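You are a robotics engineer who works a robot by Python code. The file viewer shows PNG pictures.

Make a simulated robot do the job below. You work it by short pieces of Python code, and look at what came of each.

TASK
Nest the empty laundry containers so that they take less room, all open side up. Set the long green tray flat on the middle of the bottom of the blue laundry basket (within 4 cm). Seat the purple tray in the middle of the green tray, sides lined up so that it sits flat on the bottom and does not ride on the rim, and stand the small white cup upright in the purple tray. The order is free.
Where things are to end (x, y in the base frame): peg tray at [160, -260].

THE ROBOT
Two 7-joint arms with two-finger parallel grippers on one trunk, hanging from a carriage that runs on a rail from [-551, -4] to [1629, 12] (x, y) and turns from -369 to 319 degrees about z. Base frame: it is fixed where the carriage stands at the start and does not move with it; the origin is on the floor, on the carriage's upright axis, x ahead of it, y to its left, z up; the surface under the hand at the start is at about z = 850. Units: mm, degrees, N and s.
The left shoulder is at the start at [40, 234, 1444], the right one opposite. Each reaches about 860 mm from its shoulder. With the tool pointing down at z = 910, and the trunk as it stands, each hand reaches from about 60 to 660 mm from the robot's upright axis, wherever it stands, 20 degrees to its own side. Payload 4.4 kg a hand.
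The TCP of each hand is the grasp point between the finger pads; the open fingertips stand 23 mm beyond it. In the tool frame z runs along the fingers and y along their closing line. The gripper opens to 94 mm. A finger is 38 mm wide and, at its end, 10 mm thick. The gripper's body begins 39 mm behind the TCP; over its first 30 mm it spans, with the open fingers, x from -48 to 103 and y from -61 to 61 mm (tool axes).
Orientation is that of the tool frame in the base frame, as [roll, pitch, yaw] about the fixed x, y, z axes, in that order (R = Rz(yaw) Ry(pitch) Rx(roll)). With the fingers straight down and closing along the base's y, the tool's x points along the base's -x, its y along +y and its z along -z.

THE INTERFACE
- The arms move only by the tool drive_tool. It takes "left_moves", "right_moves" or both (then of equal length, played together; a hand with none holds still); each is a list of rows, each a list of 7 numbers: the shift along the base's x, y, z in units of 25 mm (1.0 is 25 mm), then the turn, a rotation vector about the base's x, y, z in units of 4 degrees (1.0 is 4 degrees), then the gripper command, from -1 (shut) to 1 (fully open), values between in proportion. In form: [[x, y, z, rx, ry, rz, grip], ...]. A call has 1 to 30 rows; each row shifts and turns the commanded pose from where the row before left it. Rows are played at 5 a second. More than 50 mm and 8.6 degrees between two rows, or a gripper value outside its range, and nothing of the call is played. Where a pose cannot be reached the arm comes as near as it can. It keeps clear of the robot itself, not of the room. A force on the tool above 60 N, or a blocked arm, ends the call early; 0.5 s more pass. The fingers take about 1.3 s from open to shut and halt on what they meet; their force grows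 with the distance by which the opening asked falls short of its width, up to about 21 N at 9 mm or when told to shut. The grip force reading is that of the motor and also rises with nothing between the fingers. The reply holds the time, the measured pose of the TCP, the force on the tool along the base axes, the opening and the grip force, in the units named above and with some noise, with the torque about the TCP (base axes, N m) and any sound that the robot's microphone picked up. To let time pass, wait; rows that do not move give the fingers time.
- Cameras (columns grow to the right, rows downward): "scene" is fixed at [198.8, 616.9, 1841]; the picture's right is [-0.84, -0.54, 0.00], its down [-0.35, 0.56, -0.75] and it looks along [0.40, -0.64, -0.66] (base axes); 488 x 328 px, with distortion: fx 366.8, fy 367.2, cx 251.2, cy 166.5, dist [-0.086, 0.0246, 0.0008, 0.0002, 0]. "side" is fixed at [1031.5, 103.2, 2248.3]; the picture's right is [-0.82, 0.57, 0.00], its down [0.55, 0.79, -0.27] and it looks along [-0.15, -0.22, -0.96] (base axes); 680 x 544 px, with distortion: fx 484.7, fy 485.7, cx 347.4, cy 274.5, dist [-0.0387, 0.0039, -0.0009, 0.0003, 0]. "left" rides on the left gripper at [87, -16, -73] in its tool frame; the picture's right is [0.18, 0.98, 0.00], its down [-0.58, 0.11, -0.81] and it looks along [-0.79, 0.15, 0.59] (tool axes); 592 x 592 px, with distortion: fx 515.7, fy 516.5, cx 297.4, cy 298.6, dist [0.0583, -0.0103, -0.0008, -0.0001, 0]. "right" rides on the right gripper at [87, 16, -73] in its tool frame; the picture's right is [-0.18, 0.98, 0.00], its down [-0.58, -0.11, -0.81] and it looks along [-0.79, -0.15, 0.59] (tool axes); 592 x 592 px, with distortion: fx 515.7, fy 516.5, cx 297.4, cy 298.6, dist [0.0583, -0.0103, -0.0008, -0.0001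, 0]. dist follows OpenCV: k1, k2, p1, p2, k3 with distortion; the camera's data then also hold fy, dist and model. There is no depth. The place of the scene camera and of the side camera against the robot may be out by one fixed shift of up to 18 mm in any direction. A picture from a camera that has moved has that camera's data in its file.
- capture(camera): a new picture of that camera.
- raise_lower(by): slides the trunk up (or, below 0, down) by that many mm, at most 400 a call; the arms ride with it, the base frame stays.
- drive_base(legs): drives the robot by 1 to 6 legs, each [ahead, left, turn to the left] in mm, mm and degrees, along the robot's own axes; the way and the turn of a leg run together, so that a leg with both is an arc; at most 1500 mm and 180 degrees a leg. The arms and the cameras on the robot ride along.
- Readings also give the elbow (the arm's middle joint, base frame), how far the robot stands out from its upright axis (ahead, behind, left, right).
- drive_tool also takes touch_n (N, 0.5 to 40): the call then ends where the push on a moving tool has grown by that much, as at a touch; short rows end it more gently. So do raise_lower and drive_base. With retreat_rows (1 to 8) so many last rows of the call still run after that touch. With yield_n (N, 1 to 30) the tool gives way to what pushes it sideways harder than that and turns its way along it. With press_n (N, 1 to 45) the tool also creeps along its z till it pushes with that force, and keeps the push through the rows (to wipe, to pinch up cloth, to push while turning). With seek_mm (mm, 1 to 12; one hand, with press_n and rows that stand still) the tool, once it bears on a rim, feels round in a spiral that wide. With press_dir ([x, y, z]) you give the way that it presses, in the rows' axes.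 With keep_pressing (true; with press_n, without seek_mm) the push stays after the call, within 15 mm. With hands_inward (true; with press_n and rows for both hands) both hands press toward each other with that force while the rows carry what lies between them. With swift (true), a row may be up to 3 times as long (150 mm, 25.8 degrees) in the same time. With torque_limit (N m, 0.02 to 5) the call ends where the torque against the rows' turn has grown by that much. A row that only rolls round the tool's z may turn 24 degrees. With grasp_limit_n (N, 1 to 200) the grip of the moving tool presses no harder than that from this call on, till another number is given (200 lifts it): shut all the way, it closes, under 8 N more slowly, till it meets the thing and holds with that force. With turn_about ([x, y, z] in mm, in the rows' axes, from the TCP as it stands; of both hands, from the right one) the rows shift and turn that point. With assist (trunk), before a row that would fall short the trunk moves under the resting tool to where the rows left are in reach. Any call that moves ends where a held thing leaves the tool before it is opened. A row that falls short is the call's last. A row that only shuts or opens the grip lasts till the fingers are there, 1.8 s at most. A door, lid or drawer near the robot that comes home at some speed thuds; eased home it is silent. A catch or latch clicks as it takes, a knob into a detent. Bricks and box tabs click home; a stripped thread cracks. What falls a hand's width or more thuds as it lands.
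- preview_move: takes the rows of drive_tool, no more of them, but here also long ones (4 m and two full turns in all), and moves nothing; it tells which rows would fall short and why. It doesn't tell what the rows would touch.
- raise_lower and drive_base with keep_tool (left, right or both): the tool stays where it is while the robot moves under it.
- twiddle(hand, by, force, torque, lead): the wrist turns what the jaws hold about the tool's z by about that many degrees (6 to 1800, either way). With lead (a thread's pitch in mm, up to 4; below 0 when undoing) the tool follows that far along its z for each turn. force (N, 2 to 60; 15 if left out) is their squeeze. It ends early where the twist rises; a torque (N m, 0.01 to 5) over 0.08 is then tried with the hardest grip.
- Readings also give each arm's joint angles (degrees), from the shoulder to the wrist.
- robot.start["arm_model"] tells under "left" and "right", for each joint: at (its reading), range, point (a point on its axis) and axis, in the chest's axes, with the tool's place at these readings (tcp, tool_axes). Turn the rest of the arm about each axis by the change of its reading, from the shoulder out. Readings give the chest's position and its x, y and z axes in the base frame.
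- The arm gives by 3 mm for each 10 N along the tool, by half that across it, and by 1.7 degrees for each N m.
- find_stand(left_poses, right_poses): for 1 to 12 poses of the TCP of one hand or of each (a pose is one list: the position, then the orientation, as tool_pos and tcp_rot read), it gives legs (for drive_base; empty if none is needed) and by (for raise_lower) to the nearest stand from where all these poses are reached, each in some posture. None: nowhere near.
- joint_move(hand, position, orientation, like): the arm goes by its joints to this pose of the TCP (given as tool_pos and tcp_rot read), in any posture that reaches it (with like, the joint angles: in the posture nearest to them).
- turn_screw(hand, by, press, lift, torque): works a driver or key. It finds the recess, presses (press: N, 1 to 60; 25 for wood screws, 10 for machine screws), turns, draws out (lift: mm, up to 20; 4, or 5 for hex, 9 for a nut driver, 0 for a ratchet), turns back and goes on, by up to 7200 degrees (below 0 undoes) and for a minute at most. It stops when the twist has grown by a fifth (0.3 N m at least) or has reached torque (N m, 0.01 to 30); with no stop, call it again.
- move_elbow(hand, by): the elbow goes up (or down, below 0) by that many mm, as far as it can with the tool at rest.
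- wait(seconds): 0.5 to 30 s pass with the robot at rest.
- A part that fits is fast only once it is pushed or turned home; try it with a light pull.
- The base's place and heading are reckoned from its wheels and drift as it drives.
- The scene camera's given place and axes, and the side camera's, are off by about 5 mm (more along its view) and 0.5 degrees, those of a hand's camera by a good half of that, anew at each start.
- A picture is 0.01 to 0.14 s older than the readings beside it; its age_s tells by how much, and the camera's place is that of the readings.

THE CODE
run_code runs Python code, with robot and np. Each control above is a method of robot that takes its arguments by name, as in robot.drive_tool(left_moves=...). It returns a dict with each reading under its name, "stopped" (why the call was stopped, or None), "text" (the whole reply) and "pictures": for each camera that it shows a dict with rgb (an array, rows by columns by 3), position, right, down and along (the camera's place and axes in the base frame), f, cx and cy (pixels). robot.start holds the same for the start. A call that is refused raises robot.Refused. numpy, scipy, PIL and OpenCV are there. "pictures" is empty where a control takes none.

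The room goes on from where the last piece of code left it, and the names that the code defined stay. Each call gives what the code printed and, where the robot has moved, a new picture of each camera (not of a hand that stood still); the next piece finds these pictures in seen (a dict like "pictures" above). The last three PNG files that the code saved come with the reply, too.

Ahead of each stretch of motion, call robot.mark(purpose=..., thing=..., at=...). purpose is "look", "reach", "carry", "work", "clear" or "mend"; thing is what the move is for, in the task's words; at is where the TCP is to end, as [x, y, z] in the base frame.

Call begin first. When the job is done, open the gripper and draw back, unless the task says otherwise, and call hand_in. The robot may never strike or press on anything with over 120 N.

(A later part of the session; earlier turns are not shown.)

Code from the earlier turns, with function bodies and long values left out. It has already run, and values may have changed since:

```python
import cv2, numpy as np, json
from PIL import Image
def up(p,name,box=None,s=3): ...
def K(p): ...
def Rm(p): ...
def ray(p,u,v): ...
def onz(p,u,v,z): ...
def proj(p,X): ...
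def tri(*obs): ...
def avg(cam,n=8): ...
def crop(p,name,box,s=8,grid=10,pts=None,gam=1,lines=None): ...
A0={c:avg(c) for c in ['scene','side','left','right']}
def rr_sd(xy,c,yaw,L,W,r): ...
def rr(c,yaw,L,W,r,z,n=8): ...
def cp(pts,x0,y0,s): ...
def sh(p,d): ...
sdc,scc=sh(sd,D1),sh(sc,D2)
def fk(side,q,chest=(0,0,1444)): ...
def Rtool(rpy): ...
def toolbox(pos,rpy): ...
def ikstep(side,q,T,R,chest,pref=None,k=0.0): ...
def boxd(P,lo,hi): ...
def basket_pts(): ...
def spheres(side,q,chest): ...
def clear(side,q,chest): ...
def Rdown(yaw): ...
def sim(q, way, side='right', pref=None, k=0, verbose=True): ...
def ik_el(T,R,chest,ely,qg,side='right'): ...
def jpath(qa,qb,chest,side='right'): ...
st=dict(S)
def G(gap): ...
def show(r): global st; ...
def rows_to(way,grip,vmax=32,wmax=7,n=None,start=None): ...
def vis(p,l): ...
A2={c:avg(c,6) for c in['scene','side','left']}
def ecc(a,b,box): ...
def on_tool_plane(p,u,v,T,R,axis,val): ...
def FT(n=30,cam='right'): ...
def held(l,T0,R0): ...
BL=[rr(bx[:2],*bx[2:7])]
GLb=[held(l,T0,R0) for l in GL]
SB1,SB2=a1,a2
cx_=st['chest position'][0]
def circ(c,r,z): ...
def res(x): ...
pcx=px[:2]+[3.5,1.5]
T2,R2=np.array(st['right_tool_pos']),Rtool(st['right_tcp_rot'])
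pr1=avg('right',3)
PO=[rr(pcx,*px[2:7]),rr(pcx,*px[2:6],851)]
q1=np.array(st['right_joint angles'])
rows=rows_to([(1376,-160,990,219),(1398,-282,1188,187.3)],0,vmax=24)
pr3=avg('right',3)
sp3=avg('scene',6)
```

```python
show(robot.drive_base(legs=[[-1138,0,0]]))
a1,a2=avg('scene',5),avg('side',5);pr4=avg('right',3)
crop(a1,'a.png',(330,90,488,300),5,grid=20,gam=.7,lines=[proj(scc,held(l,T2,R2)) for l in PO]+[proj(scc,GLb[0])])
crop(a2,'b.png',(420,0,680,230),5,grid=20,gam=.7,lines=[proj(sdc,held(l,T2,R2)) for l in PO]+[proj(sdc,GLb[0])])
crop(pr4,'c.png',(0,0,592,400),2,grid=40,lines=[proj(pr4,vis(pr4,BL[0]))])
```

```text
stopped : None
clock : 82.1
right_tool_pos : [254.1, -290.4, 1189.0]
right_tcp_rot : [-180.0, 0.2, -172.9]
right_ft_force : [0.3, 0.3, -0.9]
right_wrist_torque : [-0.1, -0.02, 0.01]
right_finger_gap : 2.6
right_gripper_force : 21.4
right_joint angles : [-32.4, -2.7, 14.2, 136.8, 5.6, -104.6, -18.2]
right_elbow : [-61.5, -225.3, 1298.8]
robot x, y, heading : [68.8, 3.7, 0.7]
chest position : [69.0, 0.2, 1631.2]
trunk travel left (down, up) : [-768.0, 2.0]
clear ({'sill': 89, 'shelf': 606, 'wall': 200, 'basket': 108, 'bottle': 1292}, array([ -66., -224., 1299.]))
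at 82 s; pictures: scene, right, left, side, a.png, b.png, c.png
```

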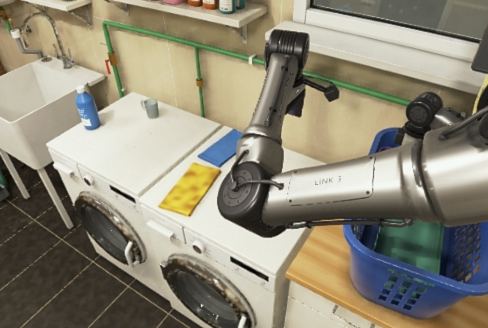

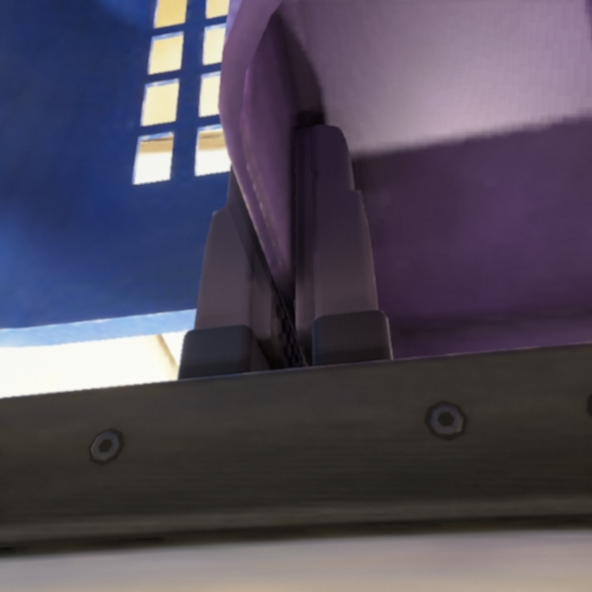

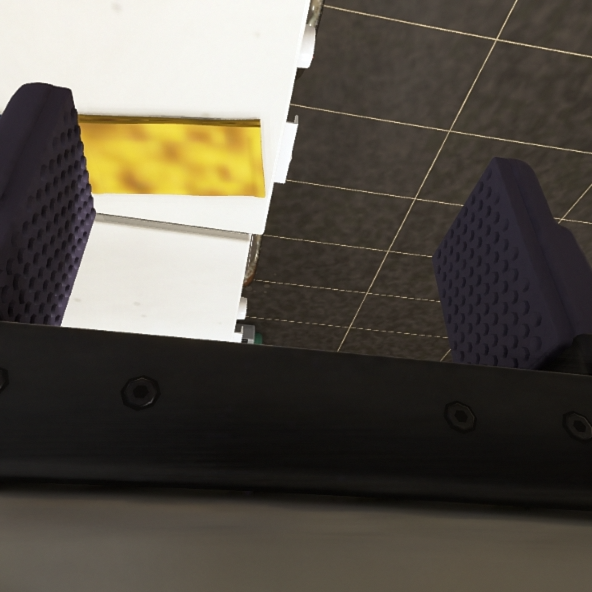

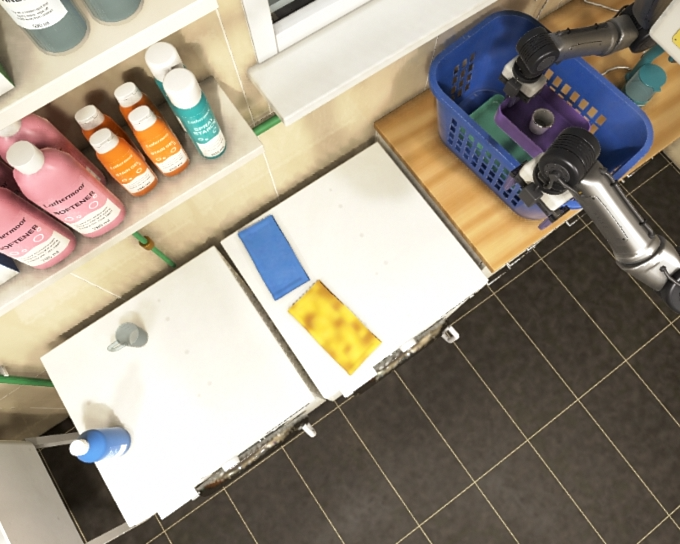

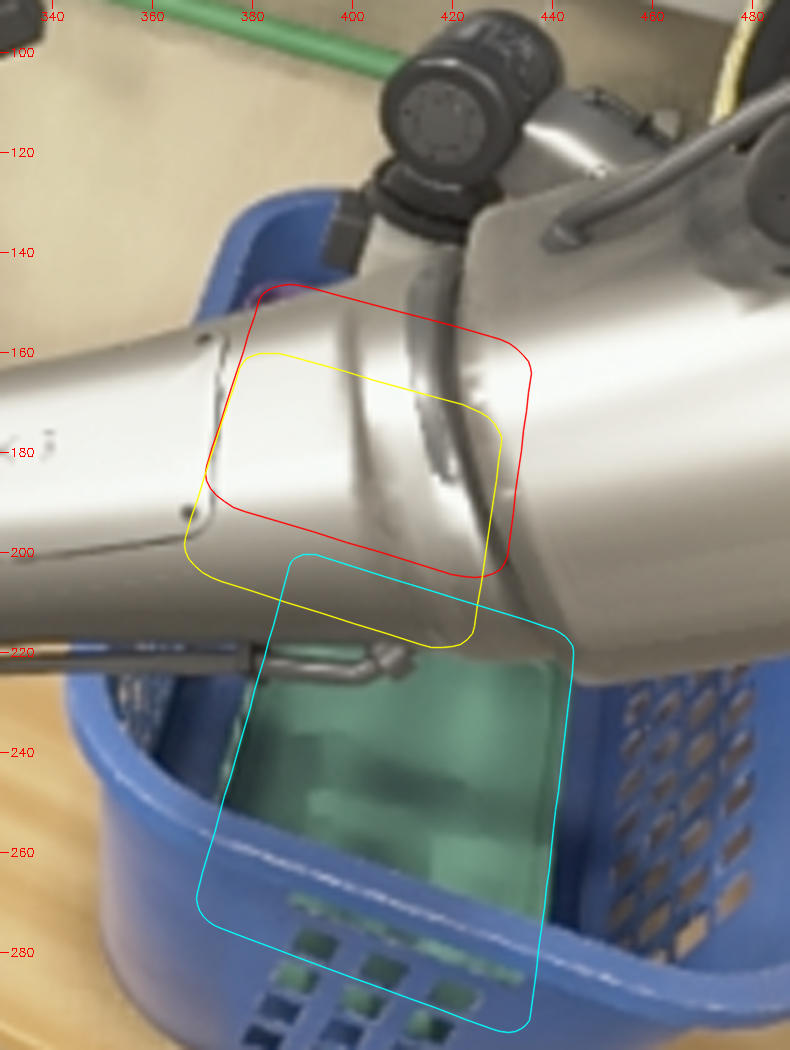

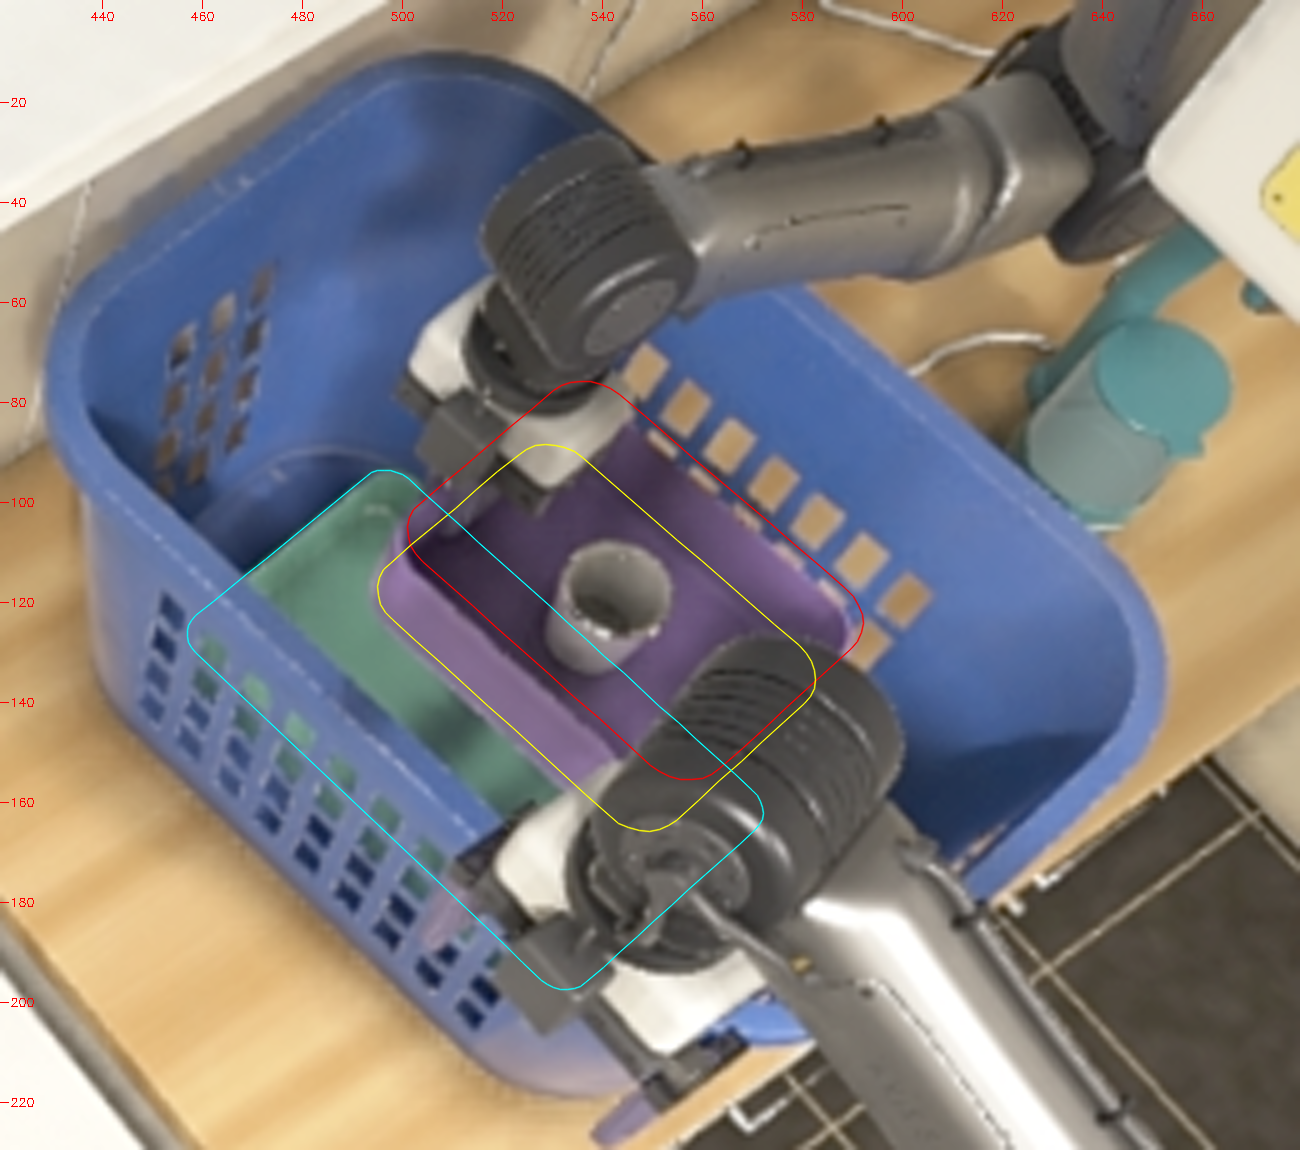

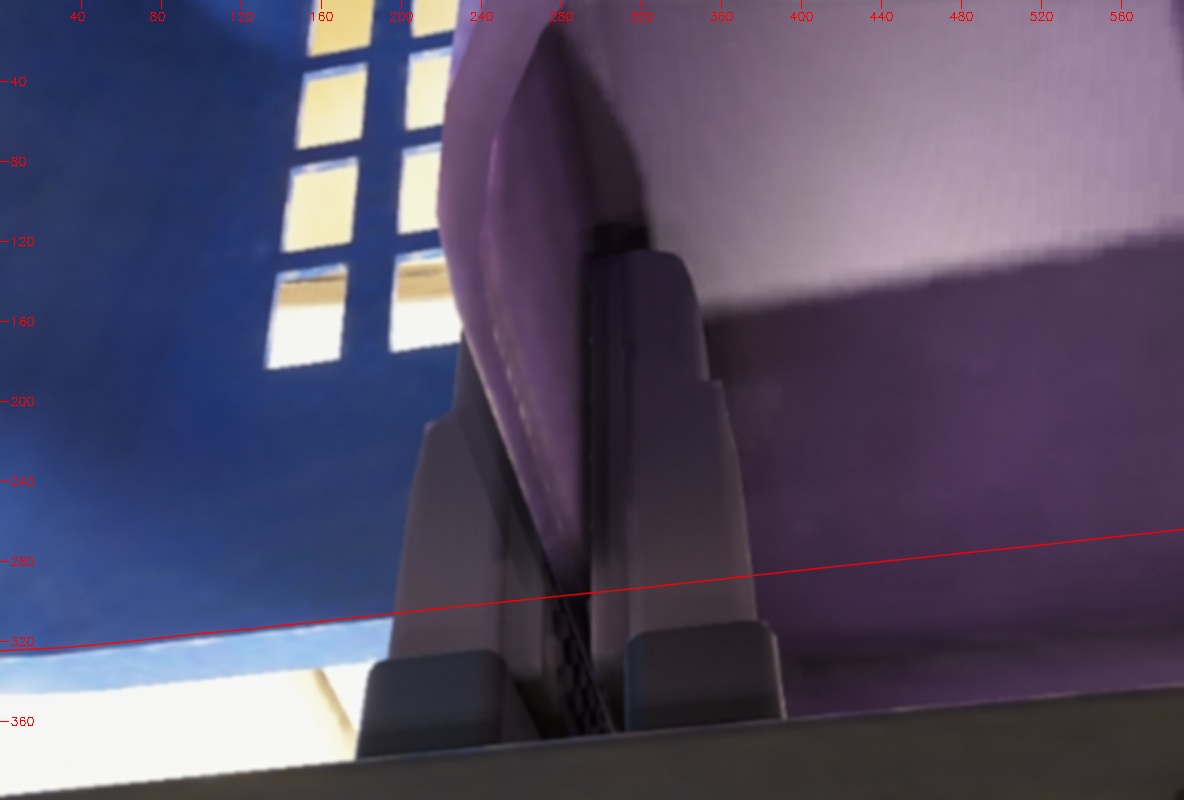

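```python
pc_tool=R2.T@(np.r_[pcx,902]-T2);print(pc_tool)
gC=np.array([158.0,-257.5]);tgt=gC-(Rdown(186.7)@pc_tool)[:2]-[1.5,0];print(tgt)
q1=np.array(st['right_joint angles'])
sim(q1,[(254,-290,1189,187,69,1631),(205,-325,1135,186.7,69,1631),(tgt[0]+3,tgt[1]+2,1040,186.7,69,1631),(*tgt,896,186.7,69,1631)])
rows=rows_to([(205,-325,1135,186.7),(tgt[0]+3,tgt[1]+2,1040,186.7),(*tgt,944,186.7)],0,vmax=24)
print(len(rows),robot.preview_move(right_moves=rows)['text'])
robot.mark(purpose='carry',thing='purple tray',at=[tgt[0],tgt[1],897])
show(robot.drive_tool(right_moves=rows))
a1,a2=avg('scene',5),avg('side',5);pr5=avg('right',3)
crop(a1,'a.png',(360,180,470,300),8,grid=20,gam=.7,lines=[proj(scc,held(l,T2,R2)) for l in PO]+[proj(scc,GLb[0])])
crop(a2,'b.png',(460,70,600,200),8,grid=20,gam=.6,lines=[proj(sdc,held(l,T2,R2)) for l in PO]+[proj(sdc,GLb[0])])
crop(pr5,'c.png',(0,0,592,400),2,grid=40,gam=.7,lines=[proj(pr5,vis(pr5,GLb[0]))])
```

```text
[ -0.96253258  97.87307534 -21.89835342]
[ 166.96296473 -354.81696519]
[ 205 -325 1135  186   69 1631] el [-108. -233. 1324.] {'sill': 70, 'shelf': 618, 'wall': 170, 'basket': 112, 'bottle': 1301} q [-40  -2  19 129  10 -91 -22] 
[ 169 -352 1040  186   69 1631] el [-111. -242. 1327.] {'sill': 74, 'shelf': 657, 'wall': 143, 'basket': 53, 'bottle': 1335} q [-40   0  20 111  13 -73 -27] 
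[ 166 -354  896  186   69 1631] el [ -43. -254. 1288.] {'sill': 120, 'shelf': 704, 'wall': 141, 'basket': 28, 'bottle': 1355} q [-28   1  19  77  13 -51 -31] 
14 every row is in reach
stopped : None
clock : 85.6
right_tool_pos : [167.6, -353.3, 945.7]
right_tcp_rot : [179.8, 0.0, -173.5]
right_ft_force : [-0.5, 0.3, -1.4]
right_wrist_torque : [-0.13, -0.01, 0.0]
right_finger_gap : 2.6
right_gripper_force : 21.5
right_joint angles : [-33.9, 0.6, 19.4, 89.8, 13.3, -58.4, -28.7]
right_elbow : [-72.2, -250.9, 1303.7]
robot x, y, heading : [68.6, 3.7, 0.7]
chest position : [68.6, 0.1, 1631.0]
trunk travel left (down, up) : [-768.0, 2.0]
clear ({'sill': 120, 'shelf': 736, 'wall': 139, 'basket': 30, 'bottle': 1362}, array([ -76., -249., 1304.]))
at 86 s; pictures: scene, right, side, a.png, b.png, c.png
```

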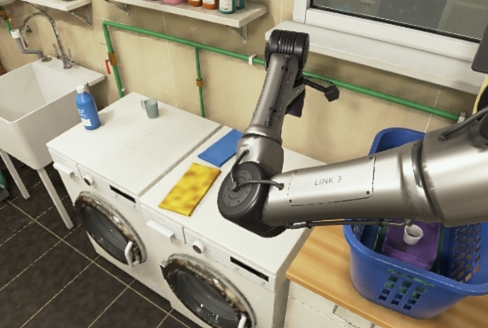

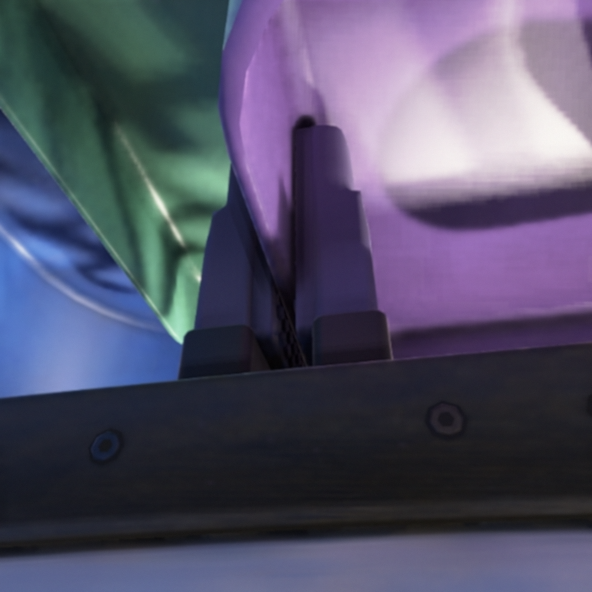

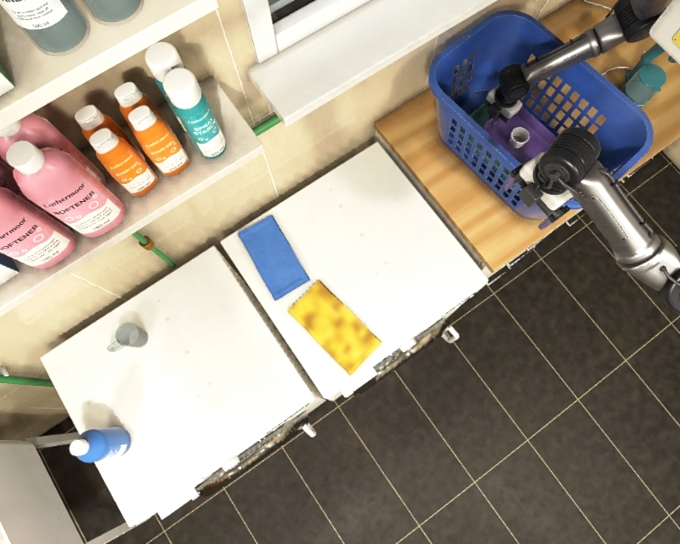

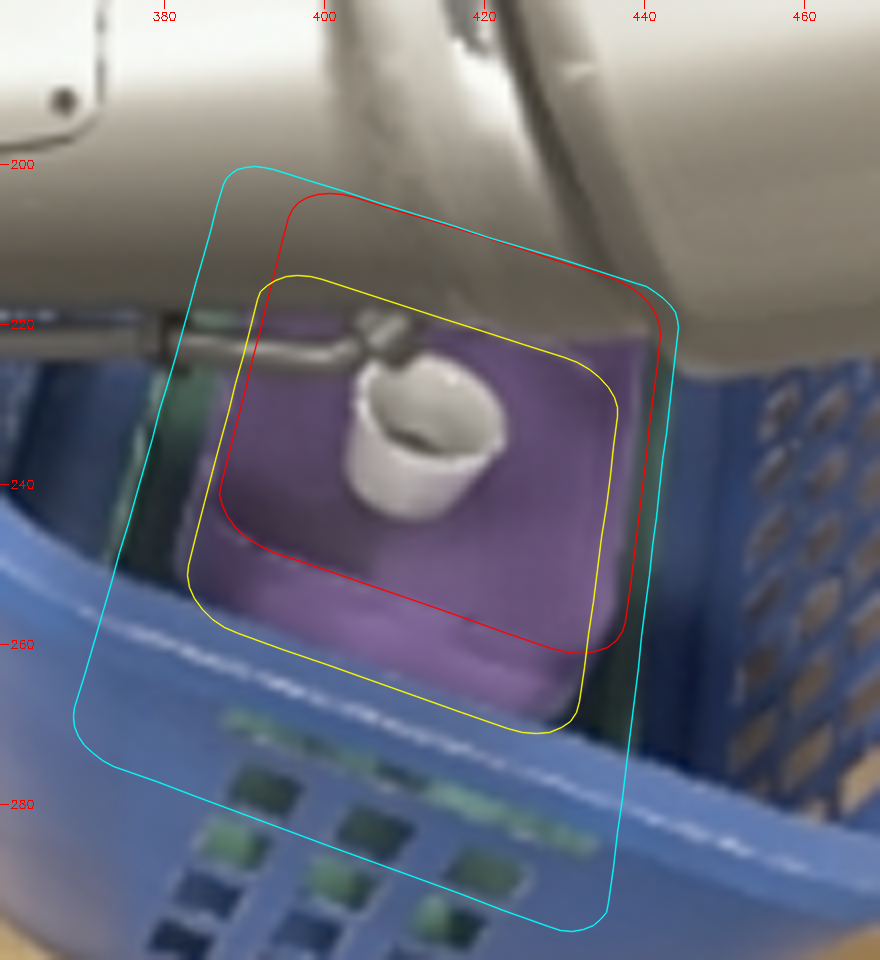

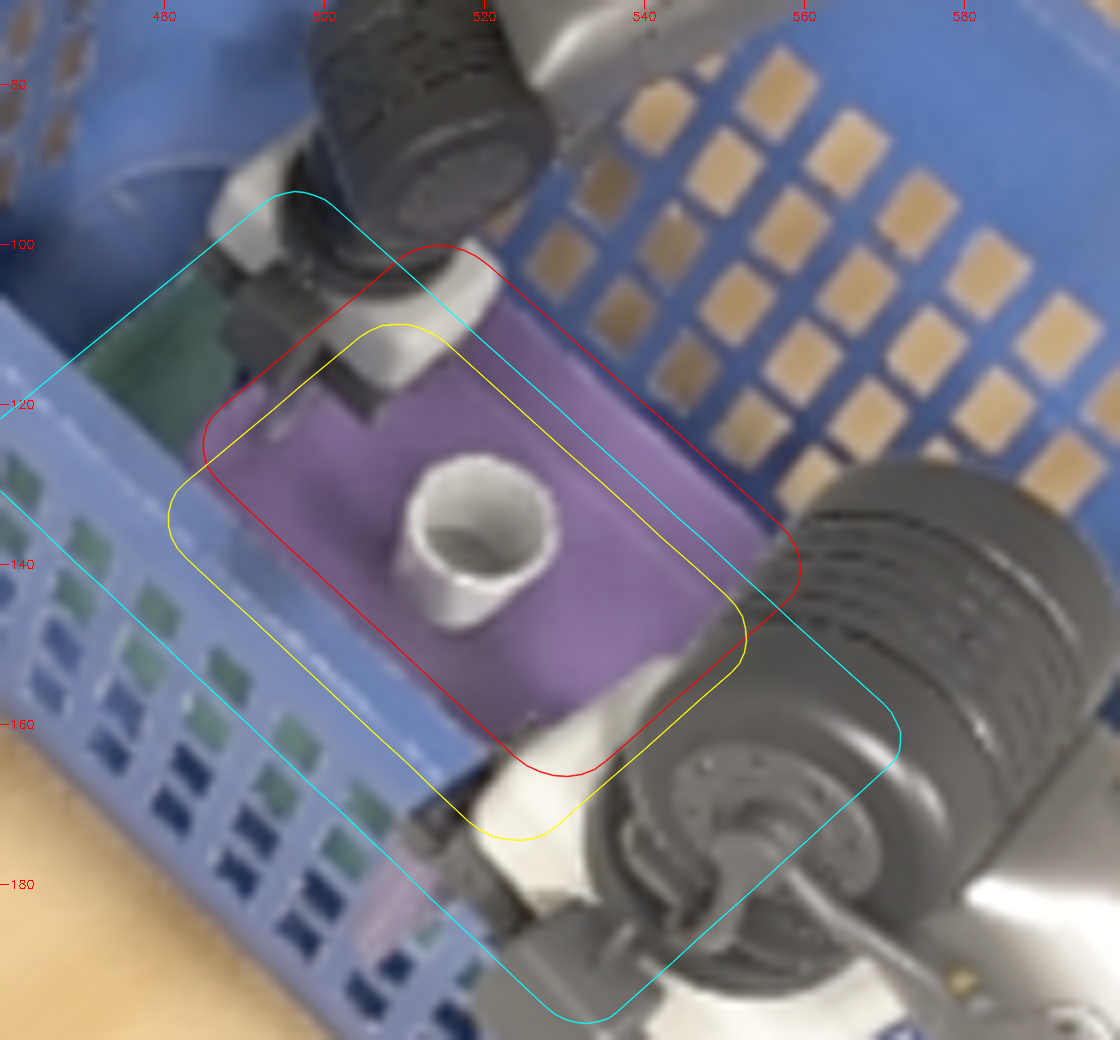

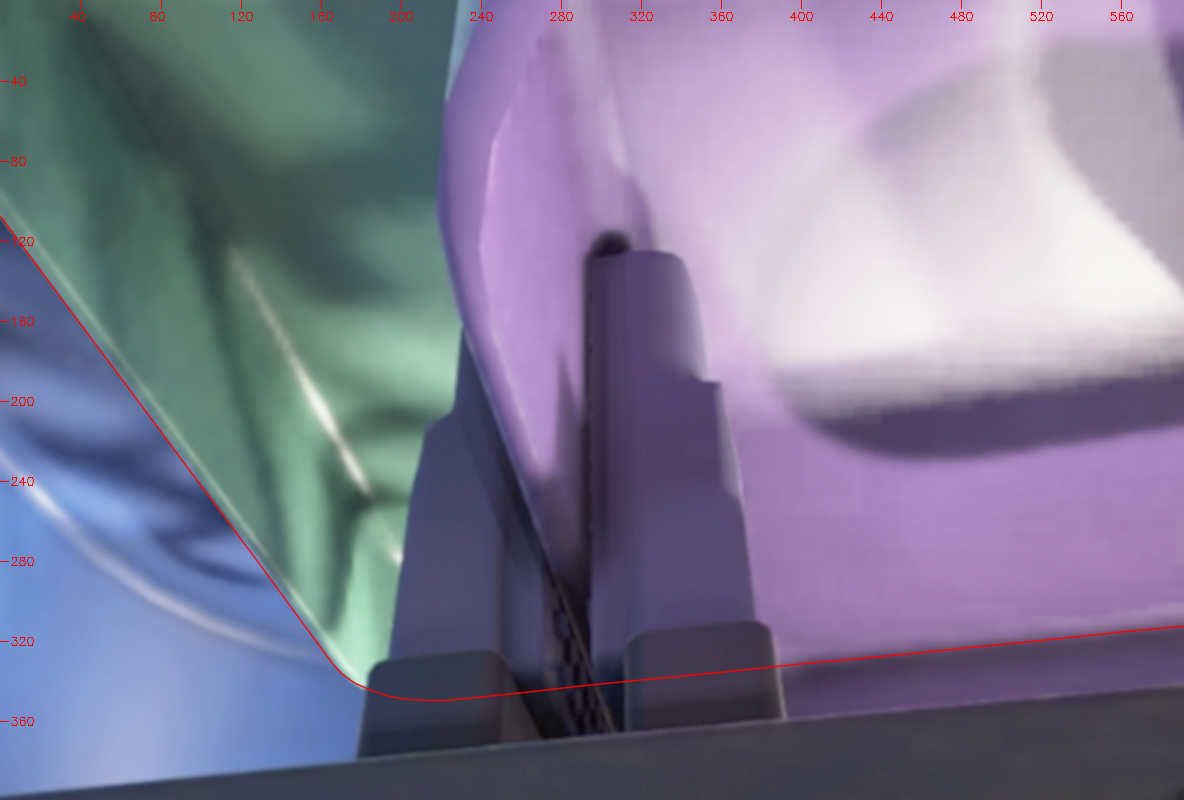

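```python
show(robot.drive_tool(right_moves=rows_to([(164.8,-354.5,904,186.7)],0,vmax=13)))
if st['stopped'] is None:
    r=robot.drive_tool(right_moves=[[0,0,-.06,0,0,0,-1]]*12,touch_n=4);show(r)
```

```text
stopped : None
clock : 87.2
right_tool_pos : [165.7, -356.1, 904.6]
right_tcp_rot : [-180.0, 0.1, -173.2]
right_ft_force : [0.4, -0.2, -1.1]
right_wrist_torque : [-0.14, -0.01, 0.0]
right_finger_gap : 2.6
right_gripper_force : 20.4
right_joint angles : [-30.0, 1.7, 18.7, 78.9, 13.5, -51.5, -30.0]
right_elbow : [-50.9, -256.6, 1293.7]
robot x, y, heading : [68.6, 3.7, 0.7]
chest position : [68.7, 0.2, 1631.0]
trunk travel left (down, up) : [-768.0, 2.0]
clear ({'sill': 117, 'shelf': 744, 'wall': 137, 'basket': 22, 'bottle': 1364}, array([ -53., -255., 1292.]))
stopped : stopped in row 5 (right hand): the force on the tool changed by as much as was asked; the commanded pose now lies on the row's line, as far along as the tool got
clock : 88.6
right_tool_pos : [164.5, -357.3, 898.0]
right_tcp_rot : [179.9, 0.2, -173.2]
right_ft_force : [-0.8, -0.6, -0.3]
right_wrist_torque : [0.05, -0.1, -0.02]
right_finger_gap : 2.6
right_gripper_force : 20.4
right_joint angles : [-29.5, 1.9, 18.6, 77.4, 13.9, -50.5, -30.3]
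right_elbow : [-46.5, -260.9, 1291.3]
robot x, y, heading : [68.6, 3.7, 0.7]
chest position : [68.7, 0.1, 1631.0]
trunk travel left (down, up) : [-768.0, 2.0]
clear ({'sill': 116, 'shelf': 744, 'wall': 137, 'basket': 20, 'bottle': 1364}, array([ -50., -257., 1291.]))
at 89 s; pictures: scene, right, side
```

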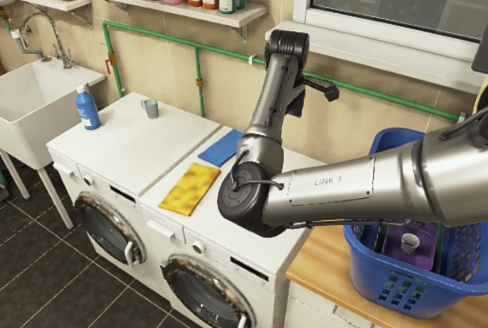

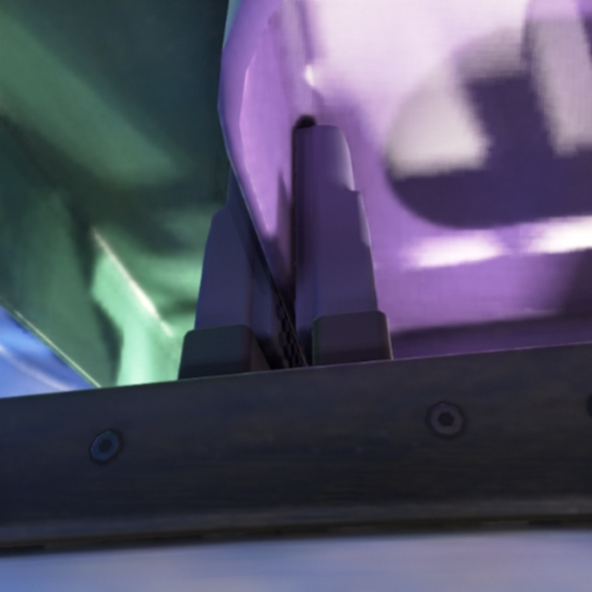

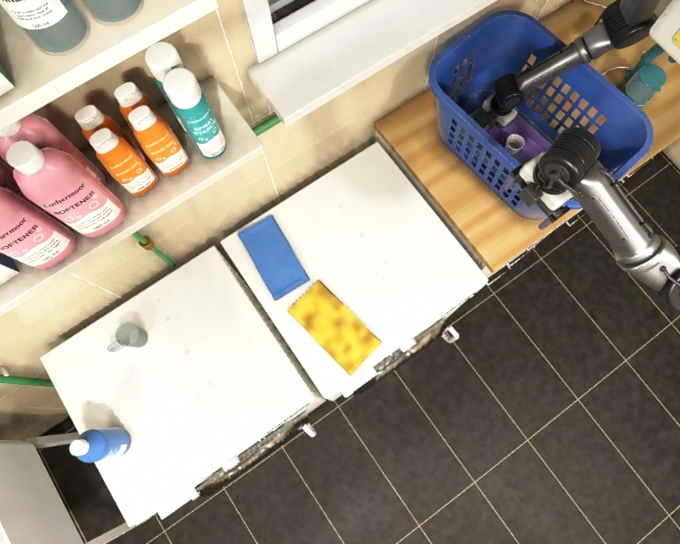

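```python
T3,R3=np.array(st['right_tool_pos']),Rtool(st['right_tcp_rot']);PLb=[held(l,T2,R2) for l in PO];print('purple centre',T3+R3@pc_tool)
rows=[[0,0,0,0,0,0,G(26)]]+rows_to([(165,-357,965,186.7),(178,-348,1060,186.7),(262,-292,1192,186.7)],[26,26,70,94],vmax=30)
print(robot.preview_move(right_moves=rows)['text'])
robot.mark(purpose='clear',thing='purple tray',at=[262,-292,1192])
show(robot.drive_tool(right_moves=rows))
a1,a2=avg('scene',8),avg('side',8)
crop(a1,'a.png',(360,200,470,300),9,grid=20,gam=.7,lines=[proj(scc,PLb[0]),proj(scc,GLb[0])])
crop(a2,'b.png',(450,70,600,200),8,grid=20,gam=.6,lines=[proj(sdc,PLb[0]),proj(sdc,GLb[0])])
crop(a2,'c.png',(420,0,680,230),5,grid=20,gam=.7,lines=[proj(sdc,BL[0])])
for nm,box in dict(bottle=(62,420,135,468),mug=(100,315,155,355),blue=(232,208,315,305),yellow=(282,275,386,380),basket=(425,8,500,100)).items(): print(nm,ecc(A0['side'] if nm!='basket' else A2['side'],a2,box))
```

```text
purple centre [ 153.79524458 -260.04866535  920.07236613]
every row is in reach
stopped : None
clock : 92.5
right_tool_pos : [262.2, -291.2, 1190.8]
right_tcp_rot : [-179.7, -0.3, -173.4]
right_ft_force : [0.3, 0.7, -0.6]
right_wrist_torque : [-0.01, -0.01, 0.0]
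right_finger_gap : 92.4
right_gripper_force : 0.0
right_joint angles : [-30.8, -1.3, 13.1, 136.6, 5.4, -106.4, -16.2]
right_elbow : [-52.7, -234.8, 1294.7]
robot x, y, heading : [68.6, 3.7, 0.7]
chest position : [69.4, 0.0, 1629.9]
trunk travel left (down, up) : [-768.0, 2.0]
clear ({'sill': 90, 'shelf': 597, 'wall': 201, 'basket': 102, 'bottle': 1283}, array([ -56., -233., 1293.]))
bottle (1.0, array([ 0.01, -0.01], dtype=float32))
mug (1.0, array([-0.  ,  0.02], dtype=float32))
blue (1.0, array([ 0.  , -0.01], dtype=float32))
yellow (0.707, array([0.02, 0.01], dtype=float32))
basket (0.963, array([ 0.1 , -0.32], dtype=float32))
at 93 s; pictures: scene, right, side, a.png, b.png, c.png
```

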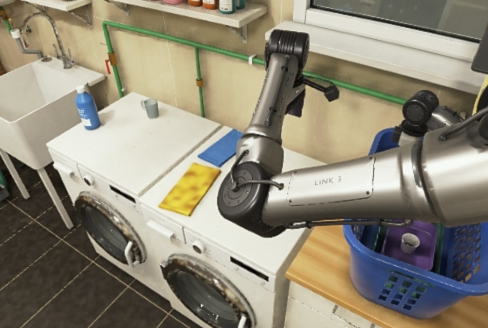

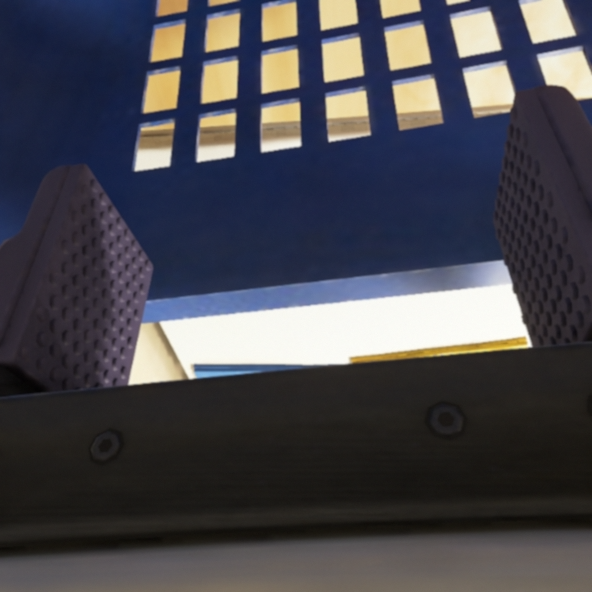

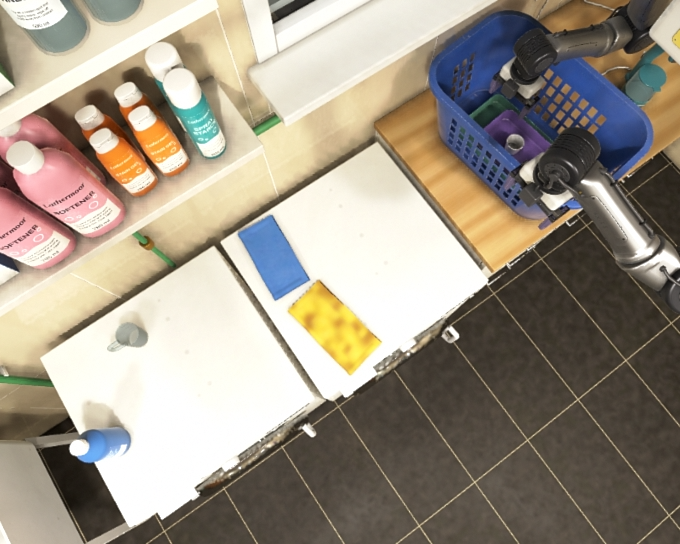

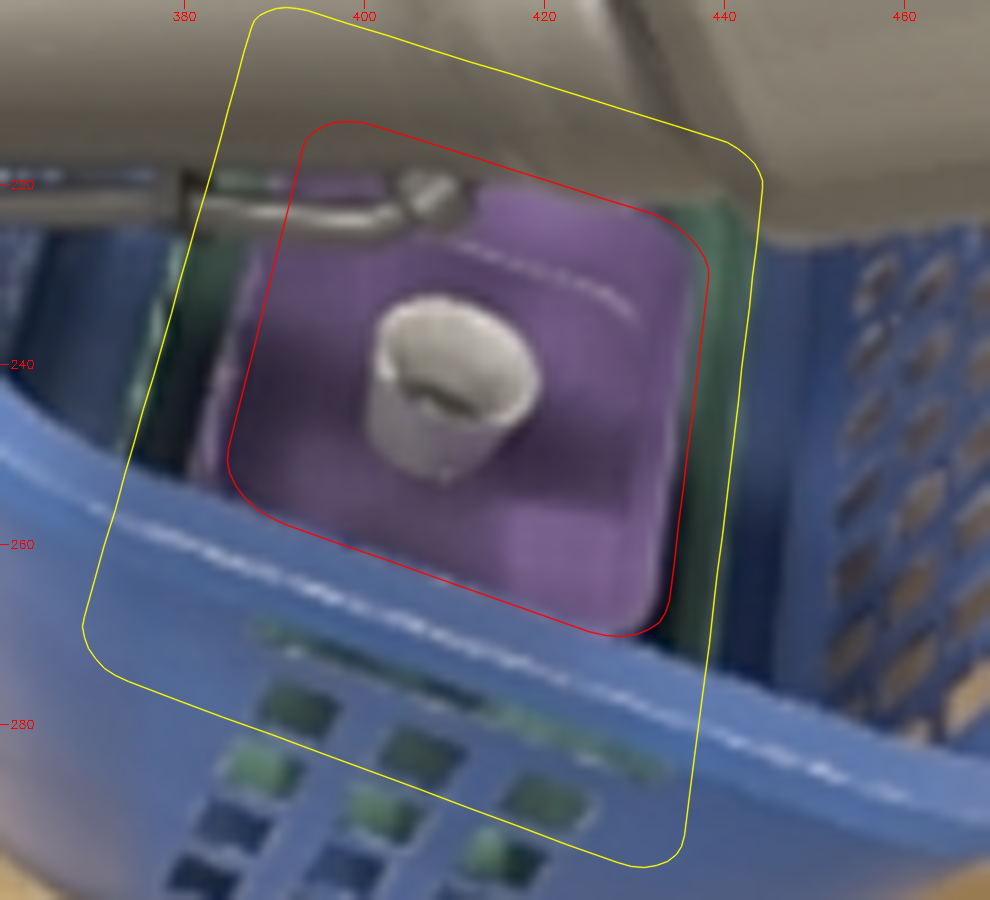

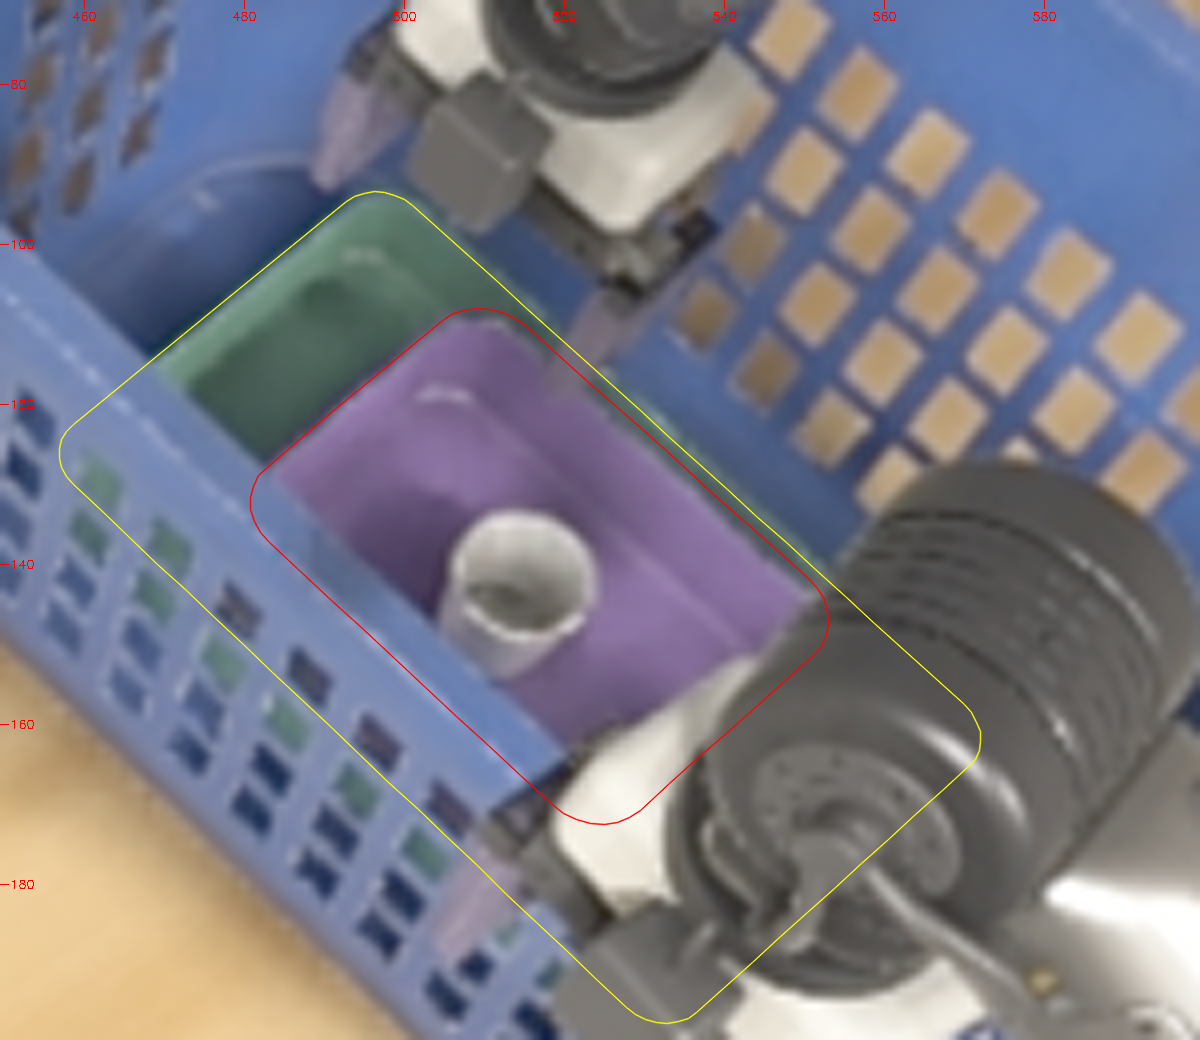

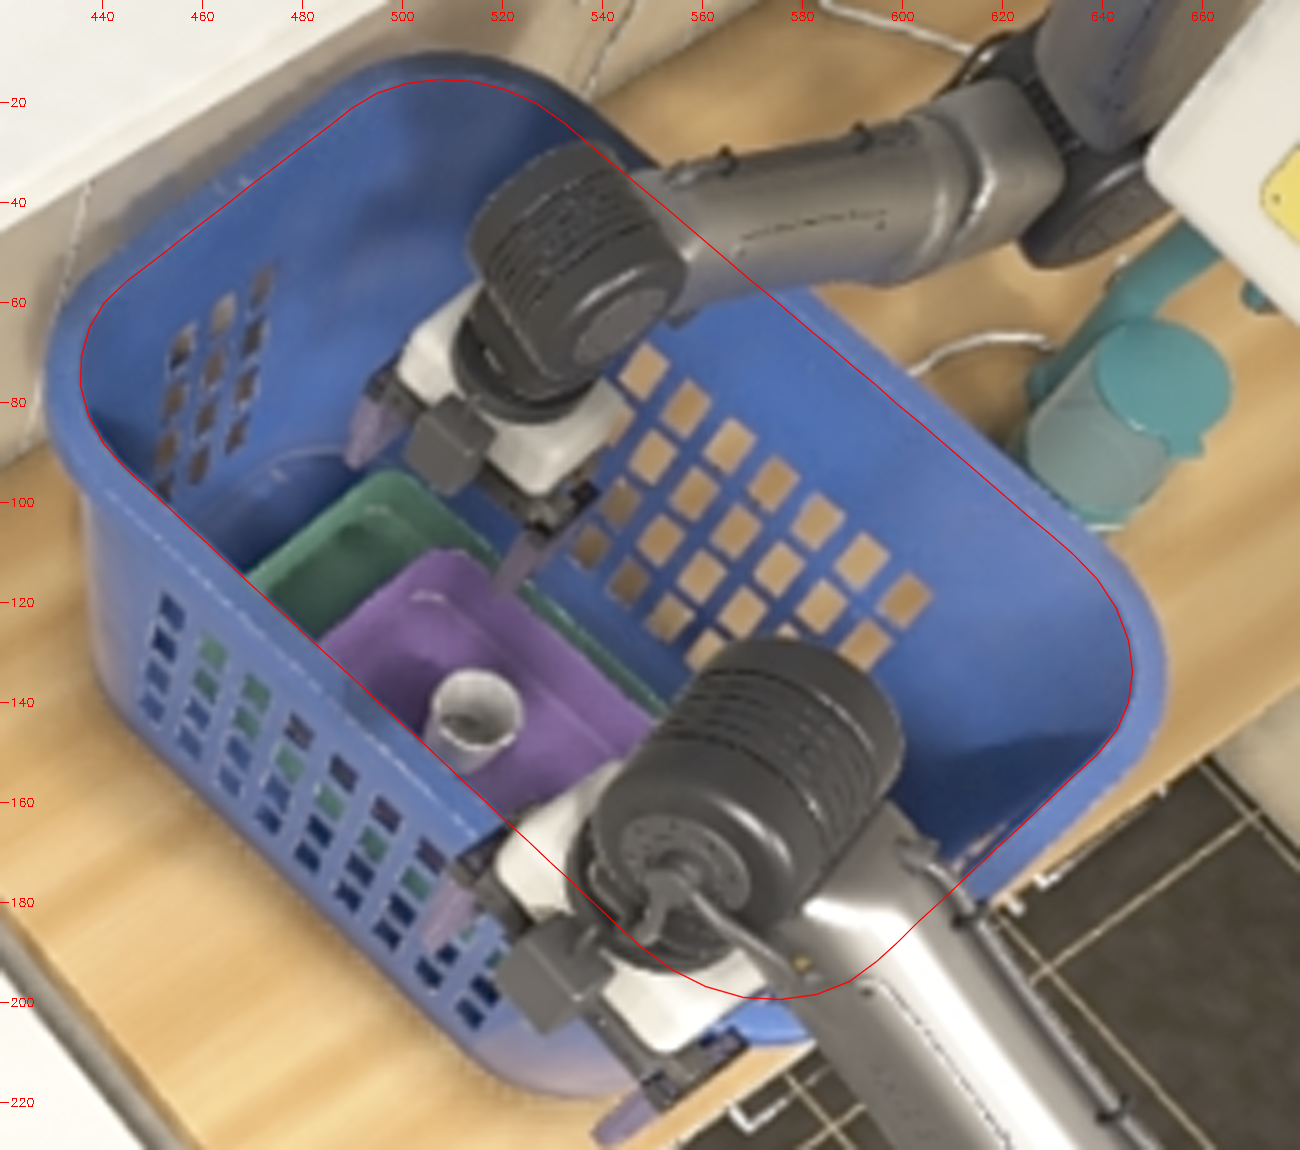

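Request:
hand_in()

```text
Handed in.
```

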